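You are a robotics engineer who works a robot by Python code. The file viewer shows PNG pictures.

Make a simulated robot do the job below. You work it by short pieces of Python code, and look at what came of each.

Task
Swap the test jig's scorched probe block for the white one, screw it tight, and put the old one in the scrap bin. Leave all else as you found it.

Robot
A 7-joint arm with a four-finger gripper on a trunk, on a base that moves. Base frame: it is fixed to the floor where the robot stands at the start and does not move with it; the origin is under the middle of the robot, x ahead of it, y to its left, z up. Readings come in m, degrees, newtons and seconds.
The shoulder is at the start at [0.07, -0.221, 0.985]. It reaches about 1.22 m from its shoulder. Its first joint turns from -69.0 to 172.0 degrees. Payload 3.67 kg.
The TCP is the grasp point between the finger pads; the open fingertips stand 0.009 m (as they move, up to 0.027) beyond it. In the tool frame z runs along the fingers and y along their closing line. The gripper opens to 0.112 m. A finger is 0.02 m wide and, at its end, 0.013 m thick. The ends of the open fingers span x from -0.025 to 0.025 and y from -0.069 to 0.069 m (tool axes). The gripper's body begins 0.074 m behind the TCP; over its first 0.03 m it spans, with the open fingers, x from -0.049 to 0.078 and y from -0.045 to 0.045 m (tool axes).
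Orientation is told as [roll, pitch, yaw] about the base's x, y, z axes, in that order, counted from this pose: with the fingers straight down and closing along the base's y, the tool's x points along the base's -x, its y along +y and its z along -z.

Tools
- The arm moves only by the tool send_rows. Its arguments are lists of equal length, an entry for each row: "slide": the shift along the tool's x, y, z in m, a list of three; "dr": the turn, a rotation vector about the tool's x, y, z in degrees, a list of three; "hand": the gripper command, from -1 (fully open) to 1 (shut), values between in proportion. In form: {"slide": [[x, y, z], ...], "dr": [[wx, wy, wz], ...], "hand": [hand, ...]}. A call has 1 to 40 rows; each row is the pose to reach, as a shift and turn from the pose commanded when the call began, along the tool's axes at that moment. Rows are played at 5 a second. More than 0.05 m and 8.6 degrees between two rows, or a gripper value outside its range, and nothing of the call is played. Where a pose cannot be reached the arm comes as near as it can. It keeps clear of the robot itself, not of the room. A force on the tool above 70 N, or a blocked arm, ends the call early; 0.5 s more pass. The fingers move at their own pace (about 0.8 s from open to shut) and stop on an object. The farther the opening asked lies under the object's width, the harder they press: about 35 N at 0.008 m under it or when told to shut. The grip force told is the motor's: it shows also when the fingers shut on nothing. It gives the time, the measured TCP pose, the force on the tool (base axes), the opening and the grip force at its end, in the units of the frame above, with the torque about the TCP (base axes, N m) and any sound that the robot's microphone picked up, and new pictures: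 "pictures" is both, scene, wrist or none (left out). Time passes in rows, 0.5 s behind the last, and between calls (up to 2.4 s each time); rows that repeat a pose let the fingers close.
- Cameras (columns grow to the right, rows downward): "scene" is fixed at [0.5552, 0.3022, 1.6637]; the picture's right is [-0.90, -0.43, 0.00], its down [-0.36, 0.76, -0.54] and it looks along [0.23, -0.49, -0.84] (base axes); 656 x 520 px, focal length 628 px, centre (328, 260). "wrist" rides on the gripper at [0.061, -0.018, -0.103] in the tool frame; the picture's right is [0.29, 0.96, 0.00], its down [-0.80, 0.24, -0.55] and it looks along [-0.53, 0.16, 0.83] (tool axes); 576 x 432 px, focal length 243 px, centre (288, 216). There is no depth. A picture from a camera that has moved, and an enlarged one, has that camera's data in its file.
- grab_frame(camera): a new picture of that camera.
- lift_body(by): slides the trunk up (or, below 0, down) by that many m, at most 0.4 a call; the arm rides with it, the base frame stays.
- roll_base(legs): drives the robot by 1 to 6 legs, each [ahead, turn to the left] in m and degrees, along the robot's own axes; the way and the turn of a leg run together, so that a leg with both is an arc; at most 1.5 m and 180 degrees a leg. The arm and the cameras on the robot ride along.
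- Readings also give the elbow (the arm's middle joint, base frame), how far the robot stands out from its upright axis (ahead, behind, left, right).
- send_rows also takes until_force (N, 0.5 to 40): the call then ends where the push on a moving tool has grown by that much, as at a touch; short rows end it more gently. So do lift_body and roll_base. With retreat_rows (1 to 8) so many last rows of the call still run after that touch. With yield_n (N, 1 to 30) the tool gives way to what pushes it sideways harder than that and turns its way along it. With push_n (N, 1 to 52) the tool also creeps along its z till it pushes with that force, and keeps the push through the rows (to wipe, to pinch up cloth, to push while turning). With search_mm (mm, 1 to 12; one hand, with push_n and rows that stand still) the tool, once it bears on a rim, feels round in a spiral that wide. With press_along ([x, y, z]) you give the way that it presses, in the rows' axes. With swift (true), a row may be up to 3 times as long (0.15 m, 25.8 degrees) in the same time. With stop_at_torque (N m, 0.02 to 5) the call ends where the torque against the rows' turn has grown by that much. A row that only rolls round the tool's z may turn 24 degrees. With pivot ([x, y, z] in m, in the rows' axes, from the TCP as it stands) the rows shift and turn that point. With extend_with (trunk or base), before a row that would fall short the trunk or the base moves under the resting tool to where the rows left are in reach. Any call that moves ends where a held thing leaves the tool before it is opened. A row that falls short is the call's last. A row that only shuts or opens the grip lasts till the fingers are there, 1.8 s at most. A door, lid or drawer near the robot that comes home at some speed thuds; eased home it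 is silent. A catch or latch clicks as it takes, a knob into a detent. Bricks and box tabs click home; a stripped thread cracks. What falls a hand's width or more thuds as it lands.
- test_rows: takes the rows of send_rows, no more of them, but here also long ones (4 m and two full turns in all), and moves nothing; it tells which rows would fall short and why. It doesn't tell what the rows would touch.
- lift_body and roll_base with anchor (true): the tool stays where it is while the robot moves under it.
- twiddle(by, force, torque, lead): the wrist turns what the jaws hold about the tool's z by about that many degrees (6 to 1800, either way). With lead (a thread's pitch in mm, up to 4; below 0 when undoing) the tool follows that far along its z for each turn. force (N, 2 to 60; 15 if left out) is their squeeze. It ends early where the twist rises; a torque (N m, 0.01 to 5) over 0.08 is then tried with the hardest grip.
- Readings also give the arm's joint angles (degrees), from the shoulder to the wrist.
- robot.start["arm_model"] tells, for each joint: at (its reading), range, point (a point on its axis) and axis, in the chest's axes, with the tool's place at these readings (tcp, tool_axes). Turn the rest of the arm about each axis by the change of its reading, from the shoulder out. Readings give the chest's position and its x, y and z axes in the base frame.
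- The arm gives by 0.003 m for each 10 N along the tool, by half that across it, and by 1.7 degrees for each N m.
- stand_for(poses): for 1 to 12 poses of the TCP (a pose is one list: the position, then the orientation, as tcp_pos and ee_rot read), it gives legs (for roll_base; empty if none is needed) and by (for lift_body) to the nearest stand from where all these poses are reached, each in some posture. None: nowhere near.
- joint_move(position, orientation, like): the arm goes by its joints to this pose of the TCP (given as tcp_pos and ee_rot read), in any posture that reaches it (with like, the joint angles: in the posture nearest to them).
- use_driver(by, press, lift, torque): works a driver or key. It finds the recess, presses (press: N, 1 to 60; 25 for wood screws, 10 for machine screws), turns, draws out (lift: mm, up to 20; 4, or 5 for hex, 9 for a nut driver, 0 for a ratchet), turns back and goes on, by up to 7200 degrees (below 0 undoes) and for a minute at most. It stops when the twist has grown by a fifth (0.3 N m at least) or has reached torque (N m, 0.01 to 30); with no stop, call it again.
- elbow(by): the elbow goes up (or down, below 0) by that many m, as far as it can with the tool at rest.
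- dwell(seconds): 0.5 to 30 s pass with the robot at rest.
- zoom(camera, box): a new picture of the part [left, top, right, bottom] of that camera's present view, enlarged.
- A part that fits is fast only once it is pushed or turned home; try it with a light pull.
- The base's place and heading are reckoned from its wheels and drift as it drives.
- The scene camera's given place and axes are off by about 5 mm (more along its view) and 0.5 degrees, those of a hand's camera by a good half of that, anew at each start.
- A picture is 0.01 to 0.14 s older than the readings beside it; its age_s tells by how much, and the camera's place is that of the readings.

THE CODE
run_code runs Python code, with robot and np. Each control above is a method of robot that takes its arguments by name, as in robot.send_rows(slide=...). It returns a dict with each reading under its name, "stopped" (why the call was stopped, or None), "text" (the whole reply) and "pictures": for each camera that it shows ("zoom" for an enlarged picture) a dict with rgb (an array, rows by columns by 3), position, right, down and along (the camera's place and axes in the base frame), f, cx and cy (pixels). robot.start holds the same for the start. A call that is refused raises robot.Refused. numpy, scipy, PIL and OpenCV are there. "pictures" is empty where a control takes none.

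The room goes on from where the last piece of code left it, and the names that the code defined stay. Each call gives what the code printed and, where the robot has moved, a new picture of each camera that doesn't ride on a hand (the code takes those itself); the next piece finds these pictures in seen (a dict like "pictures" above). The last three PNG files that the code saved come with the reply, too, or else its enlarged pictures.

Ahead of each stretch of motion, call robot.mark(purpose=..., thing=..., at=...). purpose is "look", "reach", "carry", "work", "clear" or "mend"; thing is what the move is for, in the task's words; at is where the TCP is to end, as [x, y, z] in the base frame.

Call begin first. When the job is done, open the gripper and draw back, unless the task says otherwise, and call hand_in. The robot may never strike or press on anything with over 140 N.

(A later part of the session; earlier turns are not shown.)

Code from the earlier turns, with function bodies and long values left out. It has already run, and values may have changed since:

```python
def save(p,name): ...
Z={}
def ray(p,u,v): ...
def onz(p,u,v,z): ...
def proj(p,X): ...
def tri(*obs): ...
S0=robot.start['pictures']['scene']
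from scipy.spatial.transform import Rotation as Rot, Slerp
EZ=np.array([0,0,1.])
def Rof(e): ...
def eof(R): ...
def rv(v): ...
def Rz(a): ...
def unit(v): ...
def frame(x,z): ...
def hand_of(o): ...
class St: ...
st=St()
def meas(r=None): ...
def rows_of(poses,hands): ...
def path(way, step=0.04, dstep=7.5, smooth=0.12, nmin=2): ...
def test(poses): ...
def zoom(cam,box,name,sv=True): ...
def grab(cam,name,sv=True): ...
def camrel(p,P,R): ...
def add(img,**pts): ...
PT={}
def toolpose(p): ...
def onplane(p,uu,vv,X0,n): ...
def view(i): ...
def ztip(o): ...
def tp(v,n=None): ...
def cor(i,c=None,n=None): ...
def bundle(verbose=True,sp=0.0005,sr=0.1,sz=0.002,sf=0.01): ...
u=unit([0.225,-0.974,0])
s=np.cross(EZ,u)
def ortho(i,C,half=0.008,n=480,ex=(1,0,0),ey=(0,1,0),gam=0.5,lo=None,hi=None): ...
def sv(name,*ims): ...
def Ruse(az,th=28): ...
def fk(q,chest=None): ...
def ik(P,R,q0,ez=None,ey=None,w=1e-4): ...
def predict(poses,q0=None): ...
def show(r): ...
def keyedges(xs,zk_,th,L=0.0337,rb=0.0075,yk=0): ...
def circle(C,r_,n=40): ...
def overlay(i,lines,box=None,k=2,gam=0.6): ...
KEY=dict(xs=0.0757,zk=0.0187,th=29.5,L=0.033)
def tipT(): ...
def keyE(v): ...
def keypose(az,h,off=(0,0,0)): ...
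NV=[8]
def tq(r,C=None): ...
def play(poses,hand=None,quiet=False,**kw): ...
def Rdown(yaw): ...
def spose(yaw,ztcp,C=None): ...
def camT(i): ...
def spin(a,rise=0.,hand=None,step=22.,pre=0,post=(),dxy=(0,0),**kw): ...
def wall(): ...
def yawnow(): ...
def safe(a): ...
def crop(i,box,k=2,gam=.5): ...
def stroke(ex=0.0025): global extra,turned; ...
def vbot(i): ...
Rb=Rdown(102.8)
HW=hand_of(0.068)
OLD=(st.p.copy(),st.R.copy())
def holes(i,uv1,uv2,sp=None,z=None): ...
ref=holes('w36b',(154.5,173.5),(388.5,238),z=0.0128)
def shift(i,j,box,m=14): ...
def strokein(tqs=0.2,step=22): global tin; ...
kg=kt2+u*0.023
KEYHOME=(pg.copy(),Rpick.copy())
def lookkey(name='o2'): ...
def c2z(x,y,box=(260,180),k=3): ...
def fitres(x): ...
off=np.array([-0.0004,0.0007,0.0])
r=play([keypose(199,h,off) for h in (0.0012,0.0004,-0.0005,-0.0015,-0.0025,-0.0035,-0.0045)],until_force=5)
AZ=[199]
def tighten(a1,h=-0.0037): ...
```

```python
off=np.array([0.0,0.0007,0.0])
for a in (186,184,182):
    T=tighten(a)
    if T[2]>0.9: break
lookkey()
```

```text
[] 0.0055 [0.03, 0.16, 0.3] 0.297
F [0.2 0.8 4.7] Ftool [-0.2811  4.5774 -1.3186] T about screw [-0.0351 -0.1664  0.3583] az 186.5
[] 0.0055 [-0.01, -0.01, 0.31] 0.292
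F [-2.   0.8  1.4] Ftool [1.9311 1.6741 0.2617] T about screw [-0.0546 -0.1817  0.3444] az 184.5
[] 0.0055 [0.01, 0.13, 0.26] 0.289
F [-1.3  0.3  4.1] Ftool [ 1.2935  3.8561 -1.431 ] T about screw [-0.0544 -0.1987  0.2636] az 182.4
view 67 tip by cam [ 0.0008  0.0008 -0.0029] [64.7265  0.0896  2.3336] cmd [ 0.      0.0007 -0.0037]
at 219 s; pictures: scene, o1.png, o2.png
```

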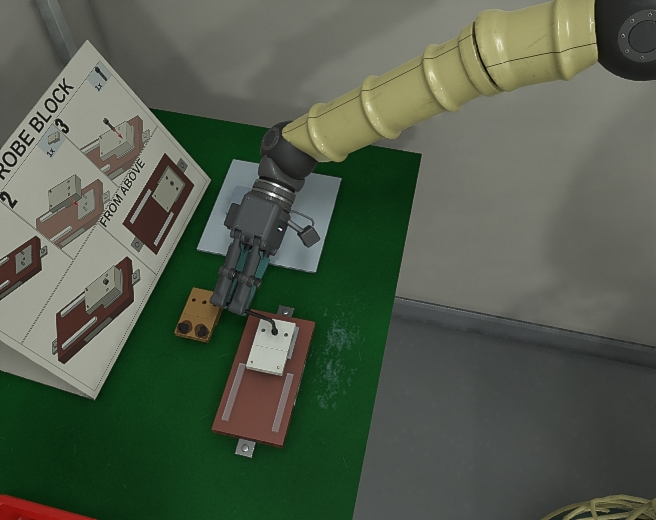

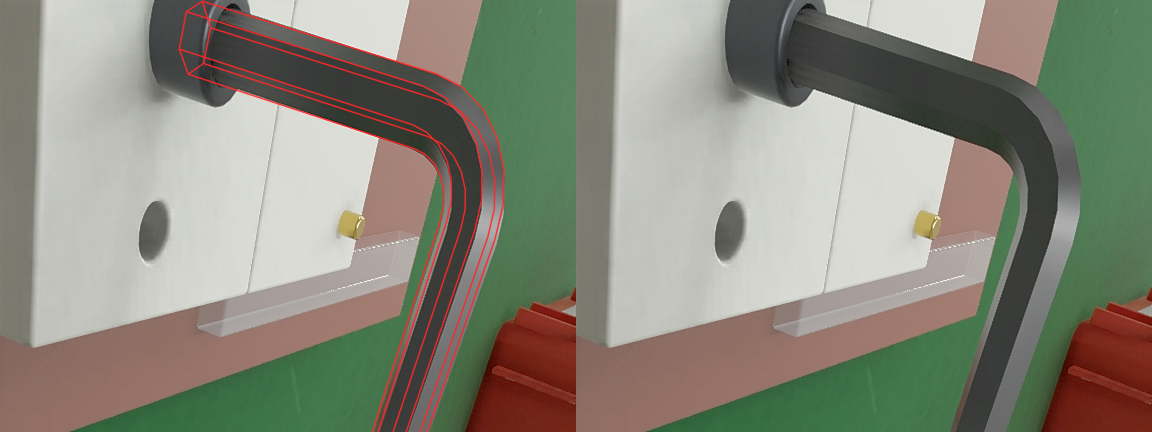

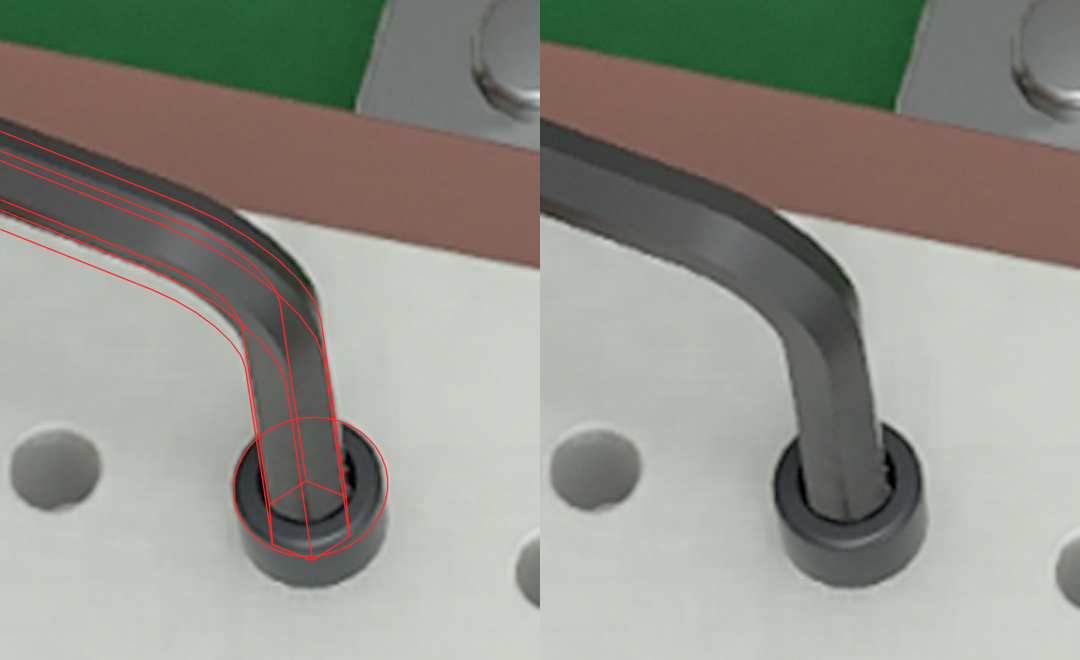

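```python
off=np.array([-0.0002,0.0007,0.0])
o=predict([keypose(a,-0.003) for a in range(182,130,-5)]); print([round(x[1],2) for x in o],[round(x[0][5]) for x in o])
for a in (177,172,167):
    T=tighten(a)
    if T[2]>0.8: break
lookkey()
```

```text
pred end q [140.  20.  15. 113. 124. -27. -82.] min wall 0.197 max err 0.0
[np.float64(0.29), np.float64(0.28), np.float64(0.27), np.float64(0.26), np.float64(0.25), np.float64(0.24), np.float64(0.23), np.float64(0.21), np.float64(0.2), np.float64(0.21), np.float64(0.24)] [-65, -60, -55, -50, -45, -40, -34, -28, -23, -23, -27]
[] 0.0055 [-0.03, -0.07, 0.29] 0.284
F [ 1.8 -0.7  2.4] Ftool [-1.8414  1.893  -1.5861] T about screw [-0.0503 -0.1676  0.2767] az 177.5
[] 0.0055 [0.03, -0.09, 0.25] 0.276
F [2.7 1.2 3.1] Ftool [-2.5284  3.4558  0.0711] T about screw [-0.0901 -0.1938  0.3948] az 172.4
[] 0.0055 [0.02, -0.2, 0.16] 0.266
F [3.2 3.8 2.4] Ftool [-2.3302  4.0467  2.9385] T about screw [-0.1925 -0.2328  0.4953] az 167.6
view 68 tip by cam [ 0.0013  0.0012 -0.0022] [ 64.5684  -0.3108 -12.5313] cmd [-0.0002  0.0007 -0.0037]
at 222 s; pictures: scene, o1.png, o2.png
```

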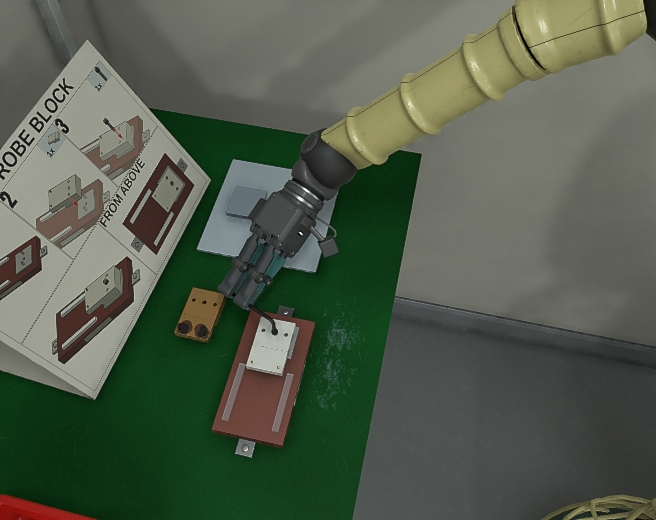

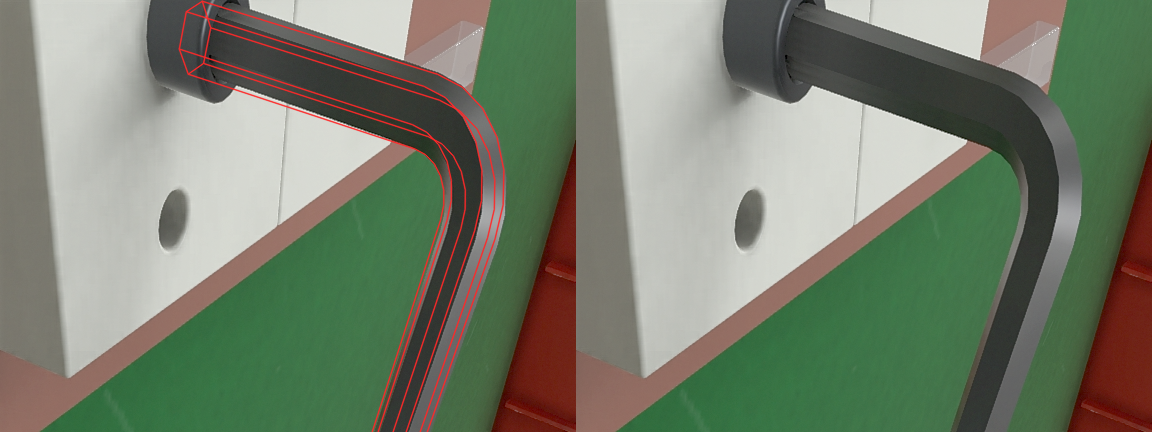

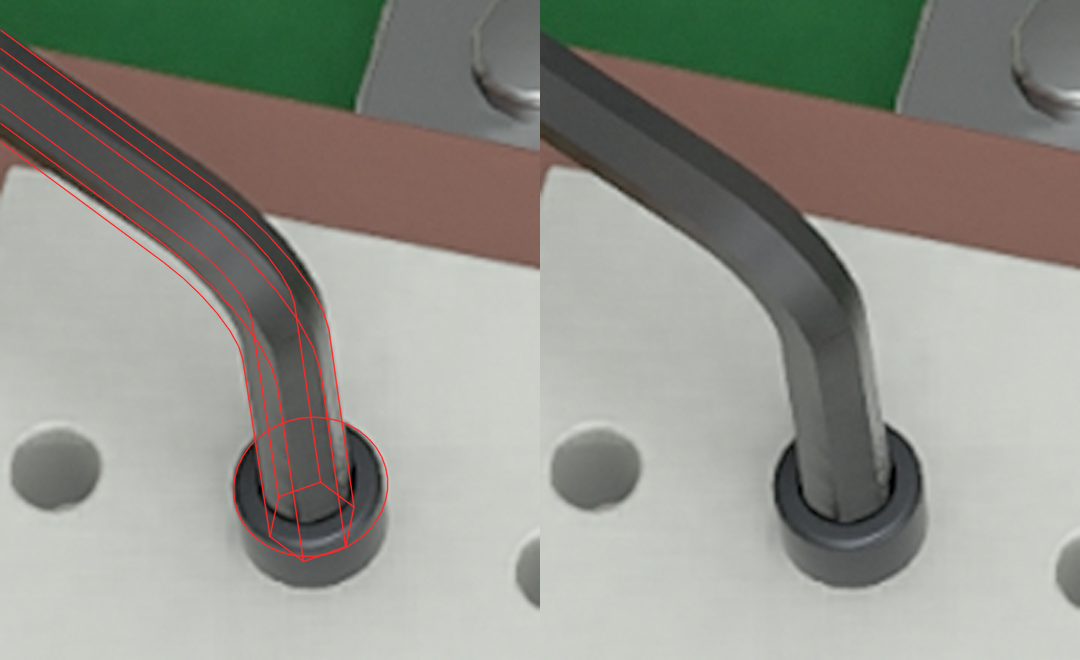

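```python
off=np.array([0.0001,0.0007,0.0])
for a in (162,157,152):
    T=tighten(a)
    if T[2]>0.95: break
lookkey()
```

```text
[] 0.0055 [-0.01, -0.51, -0.04] 0.259
F [6.  5.5 2. ] Ftool [-4.07    4.8079  5.5289] T about screw [-0.2889 -0.407   0.5134] az 162.4
[] 0.0055 [-0.07, -0.26, 0.25] 0.248
F [4.8 3.5 2.4] Ftool [-3.1113  4.3159  3.5697] T about screw [-0.3002 -0.2125  0.641 ] az 157.4
[] 0.0056 [-0.13, -0.37, 0.15] 0.233
F [6.9 3.8 1.4] Ftool [-4.3639  4.0715  5.3281] T about screw [-0.3344 -0.1892  0.6666] az 152.4
view 69 tip by cam [ 0.0015  0.0019 -0.0038] [ 64.5764  -0.3468 -27.4436] cmd [ 0.0001  0.0007 -0.0037]
at 226 s; pictures: scene, o1.png, o2.png
```

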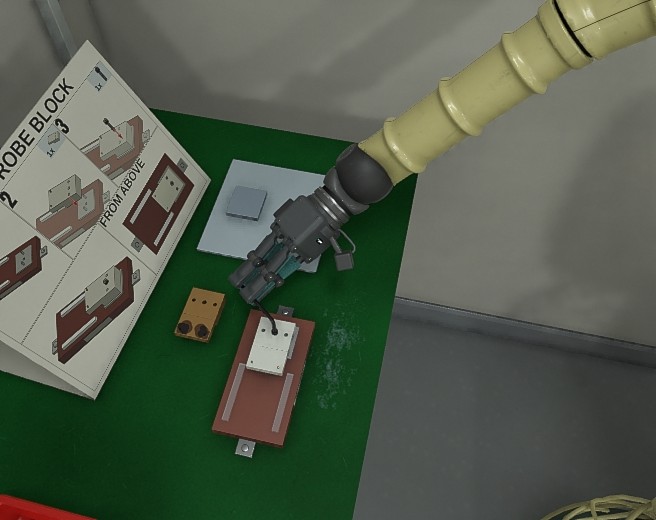

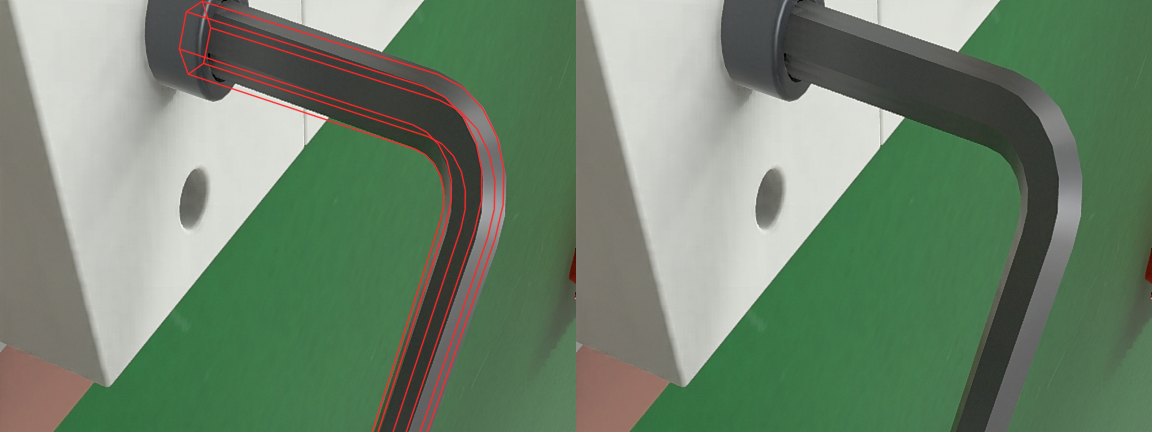

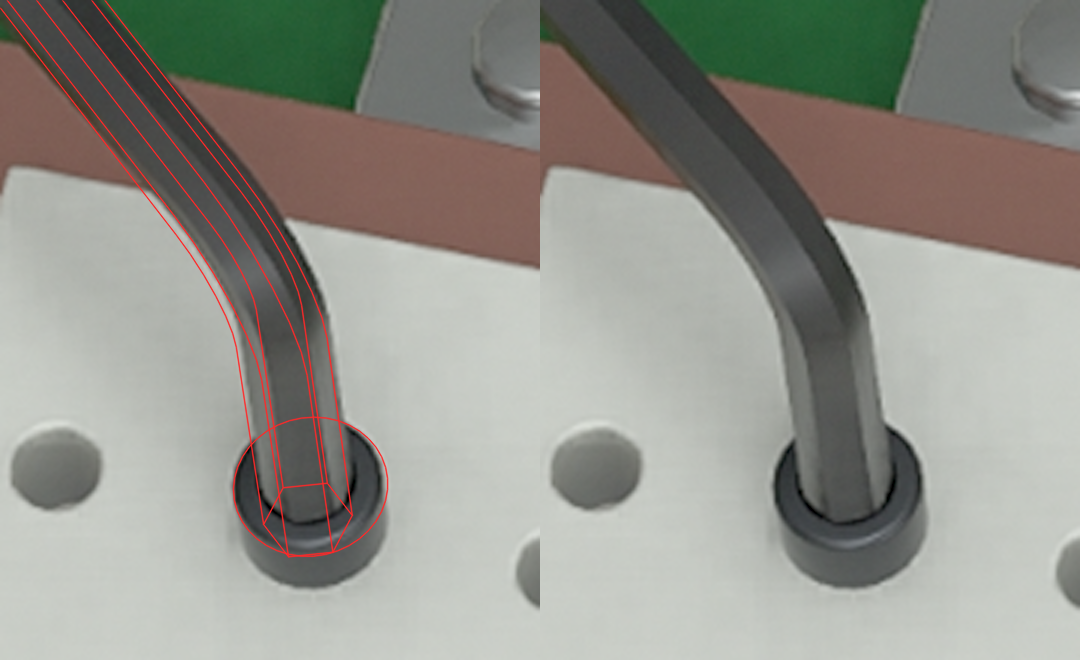

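```python
off=np.array([0.0009,0.0011,0.0])
robot.mark(purpose='carry',thing='hex key back to its pad',at=KEYHOME[0].tolist())
r=play([keypose(154,-0.0033,off),keypose(156,-0.003,off),keypose(156,-0.001,off),keypose(156,0.003,off),keypose(156,0.010,off),keypose(157,0.02,off)]); tq(r); lookkey()
zoom('scene',[260,318,290,346],'s70screw',False)
sv('hex',ortho('s60screw',PT['scr'],lo=5,hi=70,gam=.8),ortho('s70screw',PT['scr'],lo=5,hi=70,gam=.8))
```

```text
{'stopped': None, 'time_s': 227.2, 'tcp_pos': [0.858, -0.0721, 0.9008], 'ee_rot': [64.3, 0.0, -23.1], 'ft_force': [0.9, -0.1, 0.3], 'wrist_torque': [-0.03, 0.02, -0.02], 'opening': 0.0052, 'grip_force': 33.3, 'joint angles': [136.2, 18.1, 13.6, 98.4, 71.0, -40.6, -41.1], 'elbow': [0.4376, -0.3733, 1.316], "joints allow a turn about the tool's z of": [210.0, -230.0], 'stops so far': 1} wall 0.257
F [ 0.9 -0.1  0.3] Ftool [-0.8671  0.3836  0.1052] T about screw [-0.0359  0.0559  0.0097] az 156.9
view 70 tip by cam [0.0023 0.0021 0.0191] [ 64.3214  -0.0822 -23.1333] cmd [0.0009 0.0011 0.02  ]
at 227 s; pictures: scene, o1.png, o2.png, hex.png
```

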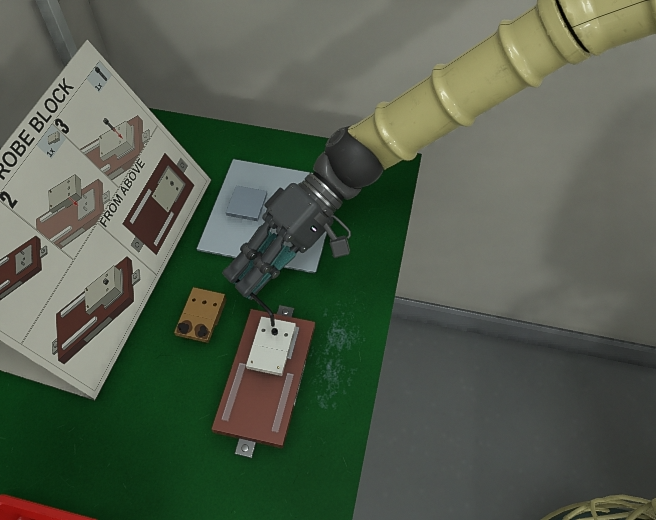

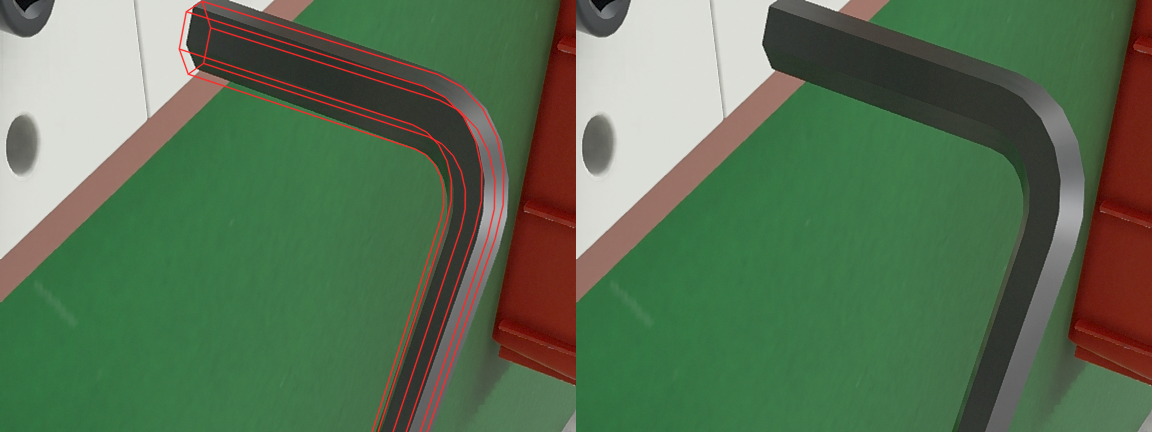

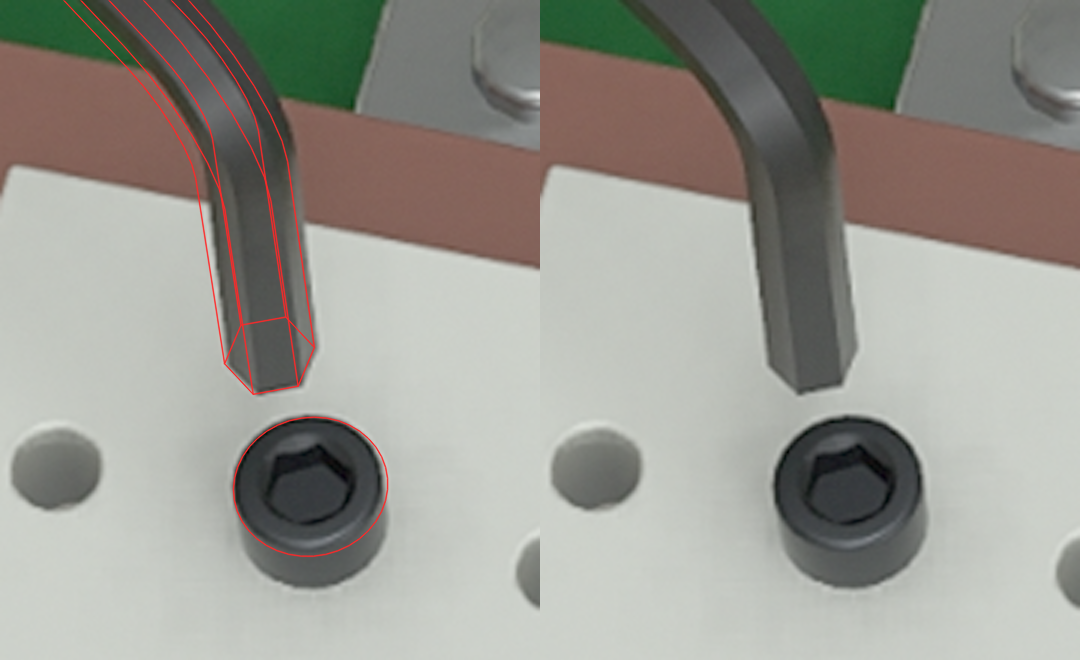

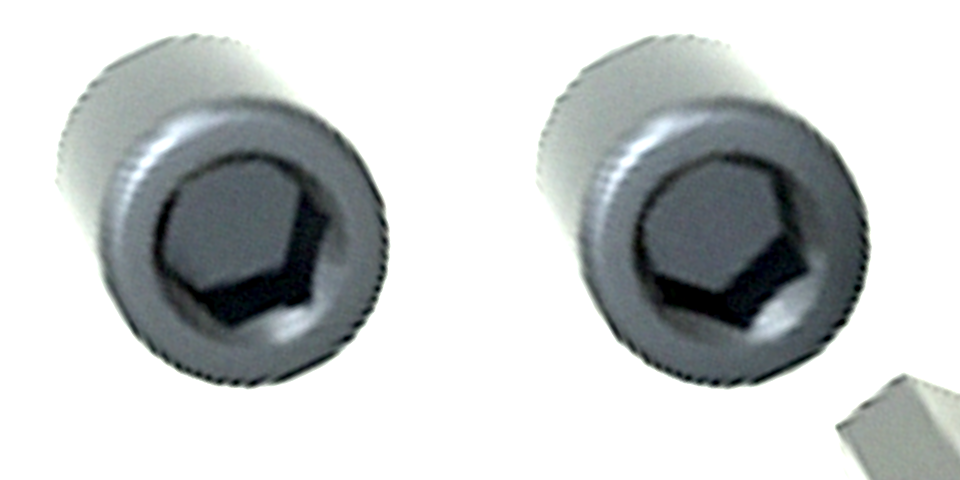

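```python
KEY.update(th=28.0,zk=0.0186)
t=np.radians(KEY['th']); Rpl=frame(u,np.sin(t)*s-np.cos(t)*EZ)
ppl=kg-u*0.0005-Rpl[:,2]*KEY['zk']; hv=ppl+[0,0,0.010]
sl=Slerp([0,1],Rot.from_matrix([st.R,Rpl]))
way=[(st.p*0.85+hv*0.15+[0,0,0.045],sl(0.15).as_matrix()),(st.p*0.3+hv*0.7+[0,0,0.065],sl(0.7).as_matrix()),(hv+[0,0,0.025],Rpl),(hv,Rpl)]
pp=path(way,step=0.025,smooth=0.05)
o=predict(pp); print(min((p+R@tipT())[2] for p,R in pp[:-3]),[round(x[0][5]) for x in o]); tr=test(pp)
if min(x[1] for x in o)>0.18 and 'every row' in tr['text'] and max(x[0][5] for x in o)<-15:
    r=play(pp,quiet=True)
    if not r['stopped']: r=play([(ppl+[0,0,h],Rpl) for h in (0.006,0.003,0.0015,0.0005,-0.0005,-0.001)],until_force=2.5)
    zoom('wrist',[200,0,440,180],'w71k'); zoom('scene',[205,170,295,255],'s71k'); NV[0]=71
```

```text
pred end q [ 137.    2.    3.   89.    7.  -20. -108.] min wall 0.262 max err 0.0
0.8560922888016055 [-42, -45, -47, -49, -51, -52, -52, -53, -53, -52, -52, -51, -49, -47, -44, -41, -37, -33, -29, -24, -21, -20]
every row is in reach
{'stopped': None, 'time_s': 233.5, 'tcp_pos': [0.9327, -0.187, 0.8331], 'ee_rot': [-27.9, -0.1, 103.1], 'ft_force': [0.2, -0.4, 1.1], 'wrist_torque': [0.02, 0.01, -0.01], 'opening': 0.0052, 'grip_force': 32.8, 'joint angles': [135.9, 2.0, 3.4, 89.3, 6.7, -19.5, -108.6], 'elbow': [0.4595, -0.2379, 1.3335], "joints allow a turn about the tool's z of": [150.0, -120.0], 'stops so far': 1} wall 0.384
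at 233 s; pictures: scene, w71k.png, s71k.png
```

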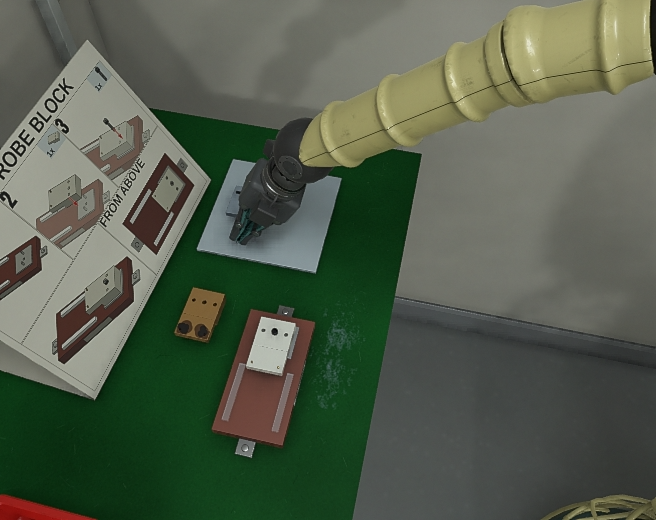

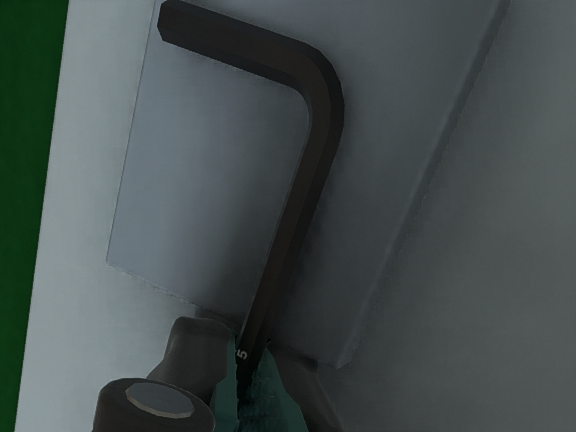

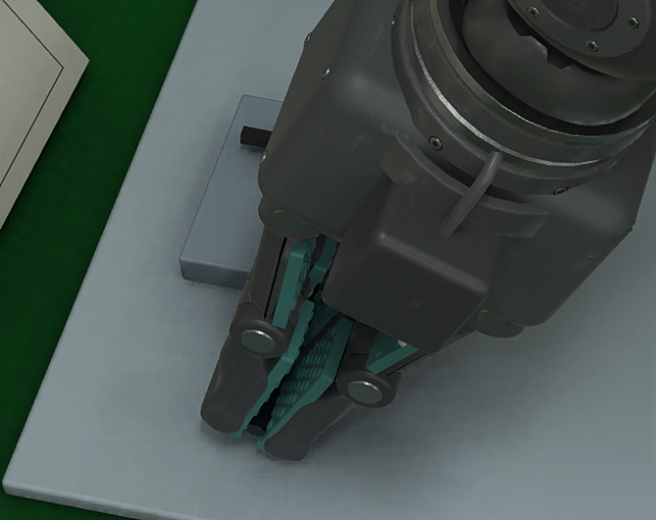

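```python
Z['s0']=dict(S0,cam='scene'); q=cor('w14bin'); qs=cor('s0')
print('base',onz(q,162,60,0.798),onz(q,90,308,0.798),onz(q,232,23,0.80))
o1,d1=ray(qs,0,495); _,d2=ray(qs,95,519); n_=np.cross(d1,d2)
for uv in [(281,68),(226,220),(172,370),(292,72),(236,225),(180,375)]: print(uv,onplane(q,*uv,o1,n_))
for zz in (0.87,0.88,0.89):
    print(zz,[onz(q,*uv,zz) for uv in [(300,55),(345,42),(213,348),(165,408)]])
    print('  w0',[onz(cor('w0bin'),*uv,zz) for uv in [(425,255),(576,135),(447,285),(570,285)]])
```

```text
base [0.81   0.2971 0.798 ] [0.9426 0.3301 0.798 ] [0.7796 0.3968 0.8   ]
(281, 68) [0.7988 0.2714 0.8588]
(226, 220) [0.8644 0.2863 0.8611]
(172, 370) [0.9494 0.3056 0.8642]
(292, 72) [0.7989 0.2719 0.8639]
(236, 225) [0.8649 0.287  0.8666]
(180, 375) [0.9503 0.3064 0.8695]
0.87 [array([0.7947, 0.236 , 0.87  ]), array([0.7763, 0.3475, 0.87  ]), array([0.95  , 0.3941, 0.87  ]), array([0.9706, 0.3028, 0.87  ])]
  w0 [array([0.9475, 0.2913, 0.87  ]), array([0.8048, 0.2512, 0.87  ]), array([0.9784, 0.343 , 0.87  ]), array([0.9542, 0.4246, 0.87  ])]
0.88 [array([0.7988, 0.1747, 0.88  ]), array([0.7834, 0.2682, 0.88  ]), array([0.9291, 0.3073, 0.88  ]), array([0.9464, 0.2308, 0.88  ])]
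  w0 [array([0.9312, 0.2634, 0.88  ]), array([0.7934, 0.2246, 0.88  ]), array([0.9611, 0.3133, 0.88  ]), array([0.9377, 0.3921, 0.88  ])]
0.89 [array([0.803 , 0.1135, 0.89  ]), array([0.7905, 0.189 , 0.89  ]), array([0.9082, 0.2206, 0.89  ]), array([0.9222, 0.1588, 0.89  ])]
  w0 [array([0.915 , 0.2354, 0.89  ]), array([0.782, 0.198, 0.89 ]), array([0.9437, 0.2836, 0.89  ]), array([0.9212, 0.3597, 0.89  ])]
at 233 s; pictures: none, as the robot has not moved
```

```python
robot.mark(purpose='clear',thing='hex key',at=(st.p-Rpl[:,2]*0.03).tolist())
p1=st.p-Rpl[:,1]*0.001+[0,0,0.0008]
r=play([(p1,Rpl),(p1,Rpl),(p1-Rpl[:,2]*0.004,Rpl),(p1-Rpl[:,2]*0.014,Rpl),(p1-Rpl[:,2]*0.03,Rpl)],hand=[hand_of(0.0105)]*5,quiet=True)
zoom('wrist',[200,0,440,180],'w72k')
po=OLD[0]+[0,0,0.002]
pp=path([(st.p*0.8+po*0.2+[0,0,0.04],Slerp([0,1],Rot.from_matrix([Rpl,Rb]))(0.2).as_matrix()),(po+[0,0,0.055],Rb),(po+[0,0,0.02],Rb)],step=0.03,smooth=0.08)
o=predict(pp); tr=test(pp)
if min(x[1] for x in o)>0.18 and 'every row' in tr['text']:
    robot.mark(purpose='reach',thing='scorched probe block',at=po.tolist())
    n=len(pp); r=play(pp,hand=list(np.linspace(st.h,HW,n-3))+[HW]*3)
    zoom('wrist',[215,110,375,230],'w73b'); NV[0]=73
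    pbin=np.array([0.868,0.337,0.833])
    test([(po+[0,0,0.1],Rb),(pbin+[0,0,0.1],Rb),(pbin,Rb)])
    print(robot.stand_for(poses=[list(pbin+[0,0,0.1])+[0,0,102.8],list(pbin)+[0,0,102.8]])['text'])
```

```text
pred end q [128. -13.   2.  66.   7. -62. -95.] min wall 0.398 max err 0.0
every row is in reach
{'stopped': None, 'time_s': 237.2, 'tcp_pos': [0.9236, -0.0348, 0.8494], 'ee_rot': [-0.1, 0.1, 102.9], 'ft_force': [-0.3, 0.0, 0.2], 'wrist_torque': [0.02, 0.0, -0.01], 'opening': 0.0679, 'grip_force': 0.0, 'joint angles': [128.2, -13.3, 1.9, 66.0, 7.4, -61.4, -94.7], 'elbow': [0.4886, -0.1004, 1.2671], "joints allow a turn about the tool's z of": [40.0, -110.0], 'stops so far': 1} wall 0.511
every row is in reach
legs: [[0.0, 45.0], [0.2121, 0.0], [0.0, -45.0]]
by: 0.0
at 237 s; pictures: scene, w72k.png, w73b.png
```

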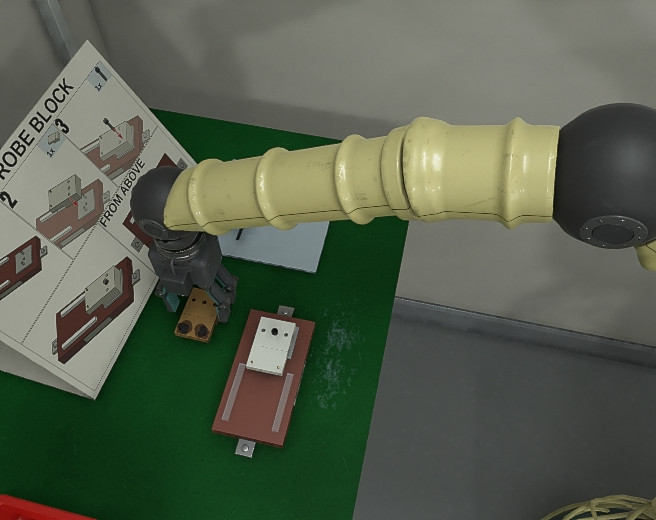

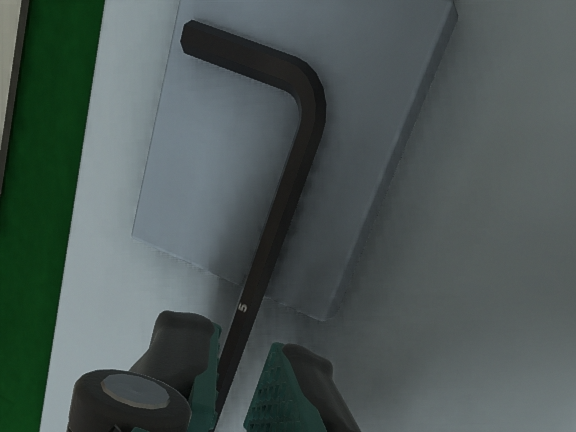

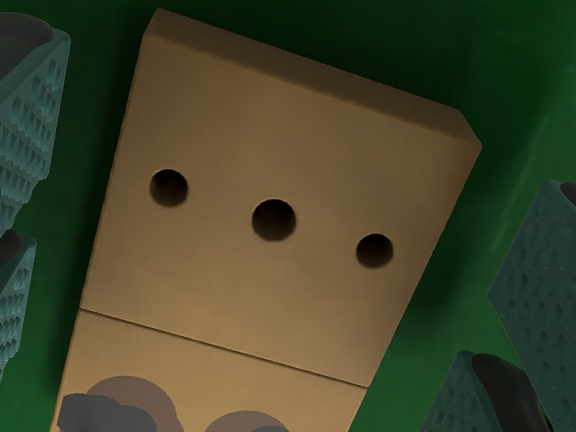

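```python
now=holes('w73b',(168.5,187.5),(374.5,250.5),sp=ref[2]); print(now)
Ro=st.R@rv([0,0,-(now[1]-ref[1])]); po=st.p+st.R@(now[0]-[0.006,0,0.0145]); print(po,eof(Ro))
r=play([(po+[0,0,h],Ro) for h in (0.012,0.005,0)],until_force=5,quiet=True)
if not r['stopped']:
    r=play([(po,Ro)]*3,hand=[hand_of(0.042)]*3)
    pp=path([(po+[0,0,0.05],Ro),(po*0.55+pbin*0.45+[0,0,0.105],Rb),(pbin+[0,0,0.10],Rb)],step=0.035,smooth=0.06)
    o=predict(pp); print(fk(o[-1][0])[2][3]); tr=test(pp)
    if 'every row' in tr['text'] and abs(r['opening']-0.052)<0.003:
        robot.mark(purpose='carry',thing='scorched probe block to the scrap bin',at=pbin.tolist())
        r=play(pp); grab('wrist','w74'); zoom('wrist',[130,20,470,275],'w74b'); NV[0]=74
```

```text
(array([0.0042, 0.0001, 0.0321]), np.float64(-1.4297636363582438), np.float64(0.0341804563824556))
[ 0.9245 -0.0333  0.8327] [  0.       0.     101.7655]
{'stopped': None, 'time_s': 239.3, 'tcp_pos': [0.9231, -0.0326, 0.8326], 'ee_rot': [0.0, 0.1, 101.9], 'ft_force': [-0.6, -0.3, 0.3], 'mean force': [0.19, 0.07, 0.38], 'wrist_torque': [0.02, -0.02, 0.02], 'opening': 0.0521, 'grip_force': 32.1, 'joint angles': [127.3, -13.5, 1.9, 66.5, 7.5, -60.0, -93.7], 'elbow': [0.4925, -0.1038, 1.2611], "joints allow a turn about the tool's z of": [40.0, -110.0], 'stops so far': 1} wall 0.507
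pred end q [115. -23.  37.  28. -23. -86. -62.] min wall 0.51 max err 0.0885
[0.5078 0.0012 1.158 ]
every row is in reach
{'stopped': None, 'time_s': 244.8, 'tcp_pos': [0.8664, 0.3377, 0.9311], 'ee_rot': [-0.1, 0.0, 102.8], 'ft_force': [-0.2, 0.2, -0.5], 'wrist_torque': [0.0, 0.02, -0.01], 'opening': 0.0521, 'grip_force': 32.2, 'joint angles': [107.5, -21.7, 70.4, 28.4, -59.5, -92.4, -54.9], 'elbow': [0.5227, 0.0018, 1.1121], "joints allow a turn about the tool's z of": [50.0, -110.0], 'stops so far': 1} wall 0.603
at 245 s; pictures: scene, w74.png, w74b.png
```

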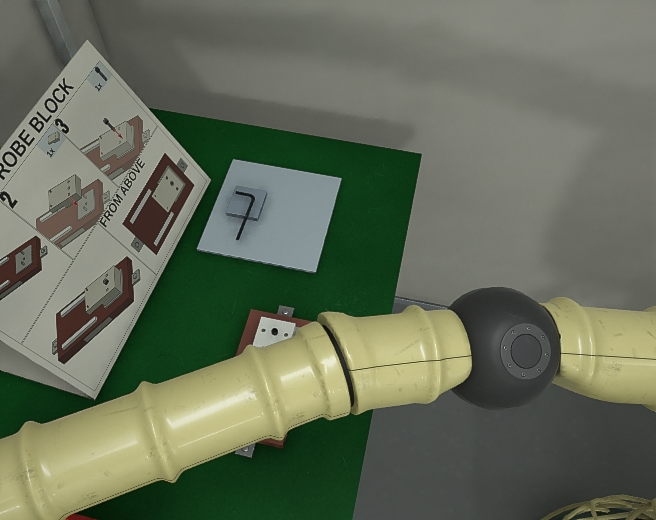

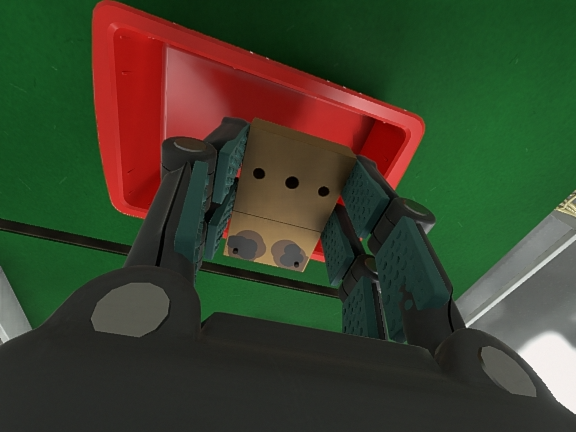

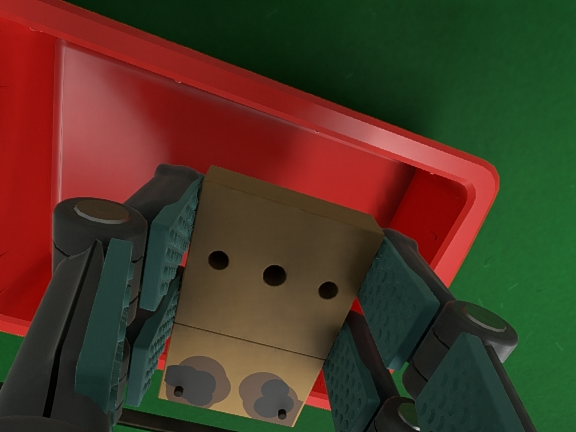

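```python
q=camT('w74')
for nm,uv,zz in [('near in',(130,28),.066),('near in',(400,127),.066),('far in',(137,205),.066),('far in',(320,254),.066),('far out',(133,216),.066),('far out',(320,262),.066),('left in',(117,110),.066),('right in',(399,155),.066),('floor',(166,46),.132),('floor',(376,121),.132),('blk',(250,131),.0145),('blk',(223,254),.0145),('blk',(304,272),.0145)]:
    print(nm,onz(q,*uv,zz))
zoom('wrist',[90,150,210,240],'w74c')
```

```text
near in [ 0.0436 -0.1009  0.066 ]
near in [0.0398 0.0633 0.066 ]
far in [-0.0711 -0.1022  0.066 ]
far in [-0.0784  0.0531  0.066 ]
far out [-0.083  -0.1057  0.066 ]
far out [-0.0877  0.0566  0.066 ]
left in [-0.0017 -0.1111  0.066 ]
right in [0.0231 0.0726 0.066 ]
floor [ 0.0346 -0.1089  0.132 ]
floor [0.0314 0.0727 0.132 ]
blk [ 0.0244 -0.0254  0.0145]
blk [-0.0527 -0.0263  0.0145]
blk [-0.0533  0.0264  0.0145]
at 245 s; pictures: w74c.png
```

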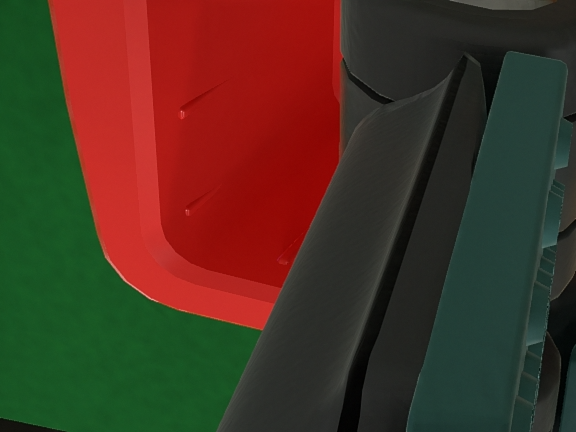

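```python
pb2=st.p+Rb@np.array([-0.003,-0.005,0]); 
def atz(z_): return (np.r_[pb2[:2],z_],Rb)
pp=[atz(z_) for z_ in (0.922,0.905,0.89,0.875,0.86,0.85,0.844,0.84,0.837,0.835,0.833,0.831,0.829)]
tr=test(pp)
if 'every row' in tr['text']:
    r=play(pp,until_force=4); grab('wrist','w75'); NV[0]=75
```

```text
every row is in reach
STOPPED stopped in row 12: the force on the tool changed by as much as was asked; the commanded pose now lies on the row's line, as far along as the tool got
{'stopped': "stopped in row 12: the force on the tool changed by as much as was asked; the commanded pose now lies on the row's line, as far along as the tool got", 'time_s': 250.4, 'tcp_pos': [0.8724, 0.341, 0.8351], 'ee_rot': [-0.1, 0.0, 102.8], 'ft_force': [0.2, 0.2, 1.6], 'wrist_torque': [-0.03, -0.05, 0.02], 'opening': 0.0521, 'grip_force': 31.8, 'joint angles': [98.5, -20.0, 79.7, 31.8, -74.6, -89.8, -51.8], 'elbow': [0.5433, -0.0086, 1.0498], "joints allow a turn about the tool's z of": [220.0, -120.0], 'stops so far': 1, 'stopped in row 12': "the force on the tool changed by as much as was asked; the commanded pose now lies on the row's line, as far along as the tool got"} wall 0.588
at 250 s; pictures: scene, w75.png
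```

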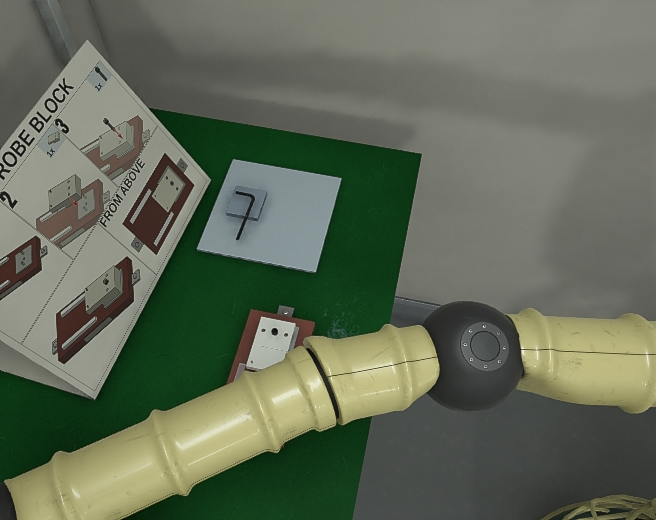

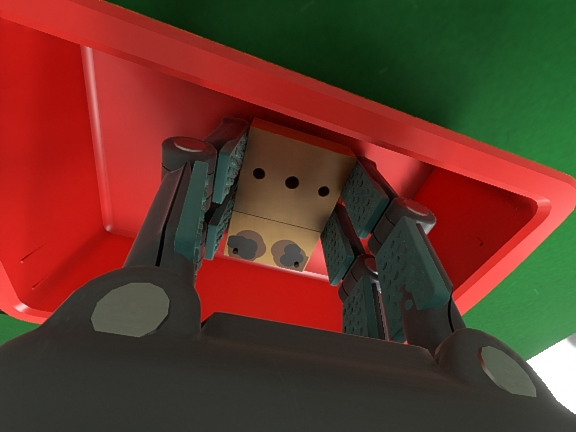

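```python
pend=np.array([0.66,-0.18,1.05])
pp=[(st.p.copy(),st.R.copy())]+path([(st.p+[0,0,0.11],Rb)],step=0.03)
robot.mark(purpose='clear',thing='scorched probe block in the scrap bin',at=pend.tolist())
r=play(pp,hand=[hand_of(0.066)]*len(pp),quiet=True); grab('wrist','w76')
pp=path([(st.p+[-0.03,-0.04,0.05],Rb),(pend,Rb)],step=0.045)
o=predict(pp); tr=test(pp); print([round(x[1],2) for x in o])
```

```text
pred end q [ 120.   47.   84.  107.  -65. -100.  -42.] min wall 0.068 max err 0.0
every row is in reach
[np.float64(0.59), np.float64(0.54), np.float64(0.48), np.float64(0.43), np.float64(0.38), np.float64(0.34), np.float64(0.3), np.float64(0.26), np.float64(0.22), np.float64(0.19), np.float64(0.16), np.float64(0.13), np.float64(0.1), np.float64(0.08), np.float64(0.07)]
at 252 s; pictures: scene, w76.png
```

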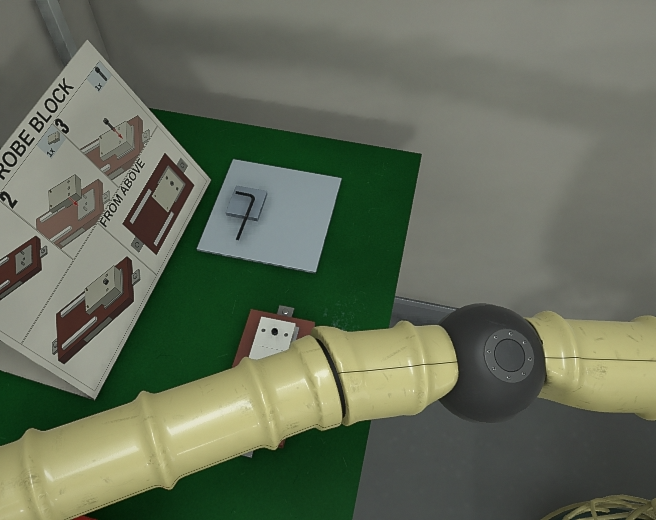

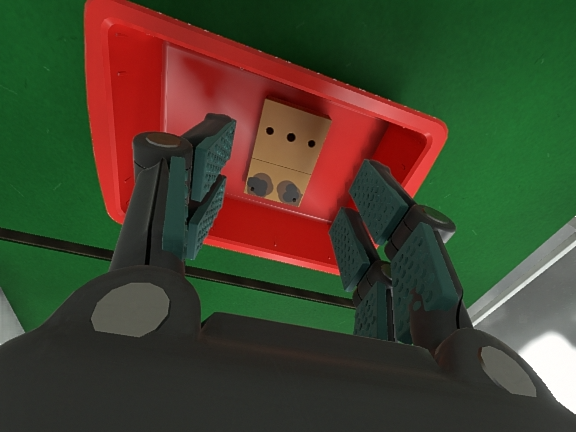

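```python
pend=np.array([0.68,0.20,1.05])
pp=path([(st.p+[-0.03,-0.02,0.05],Rb),(pend,Rb)],step=0.04)
o=predict(pp); tr=test(pp)
if min(x[1] for x in o)>0.2 and 'every row' in tr['text']:
    robot.mark(purpose='clear',thing='scorched probe block in the scrap bin',at=pend.tolist())
    r=play(pp,hand=-1)
zoom('scene',[190,150,350,280],'s77m'); zoom('scene',[235,300,325,385],'s77j'); grab('wrist','w77')
print(shift('s43j','s77j',(140,40,230,95)),shift('s43j','s77j',(200,92,440,165)))
```

```text
pred end q [117.   8.  87.  84. -63. -94. -27.] min wall 0.35 max err 0.0
every row is in reach
{'stopped': None, 'time_s': 254.1, 'tcp_pos': [0.6799, 0.2023, 1.02], 'ee_rot': [-0.1, 0.2, 102.6], 'ft_force': [-0.3, -1.2, -0.1], 'wrist_torque': [-0.01, 0.02, 0.01], 'opening': 0.1114, 'grip_force': 0.0, 'joint angles': [114.7, 7.9, 87.7, 85.3, -65.9, -93.3, -25.2], 'elbow': [0.5422, -0.2549, 1.2051], "joints allow a turn about the tool's z of": [230.0, -150.0], 'stops so far': 1} wall 0.349
(array([-0.65,  0.15]), np.float32(0.083017394)) (array([14.35,  5.65]), np.float32(-0.1219879))
at 254 s; pictures: scene, s77m.png, s77j.png, w77.png
```

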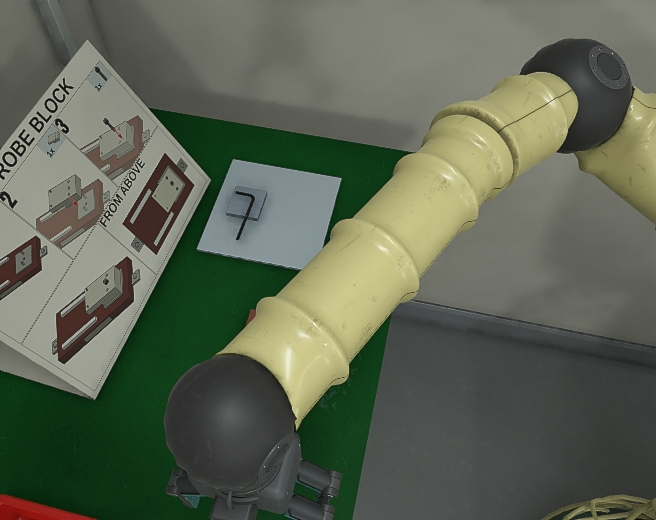

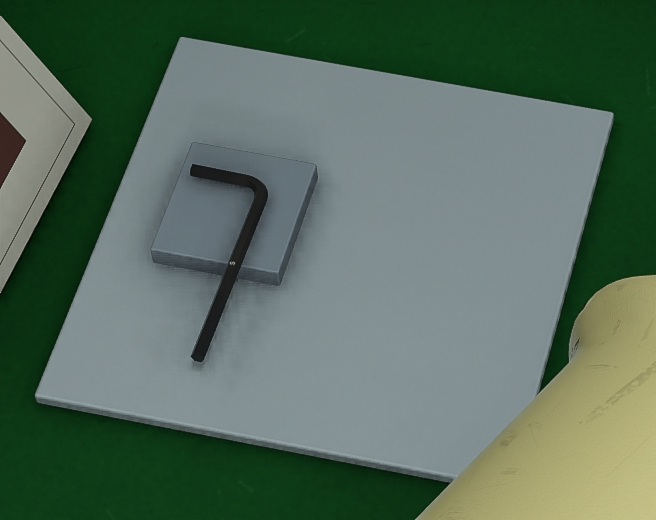

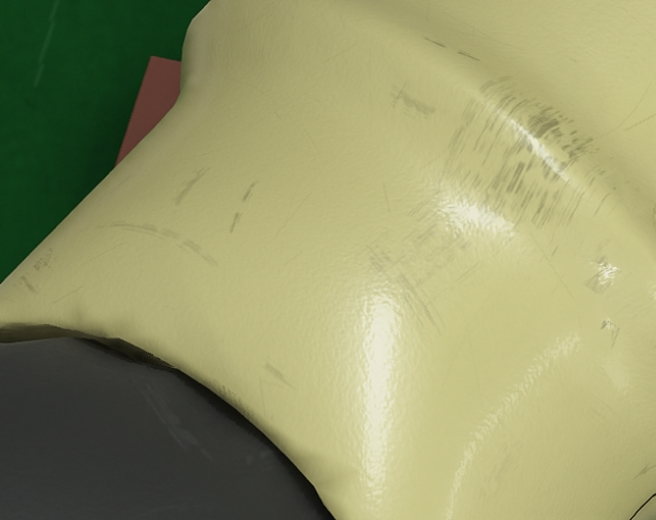

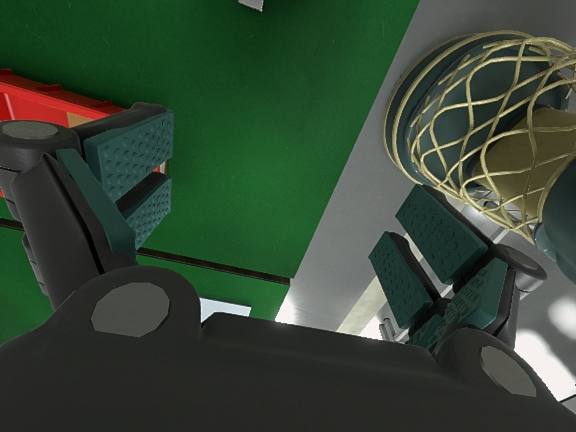

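Request:
hand_in()

```text
Handed in.
```

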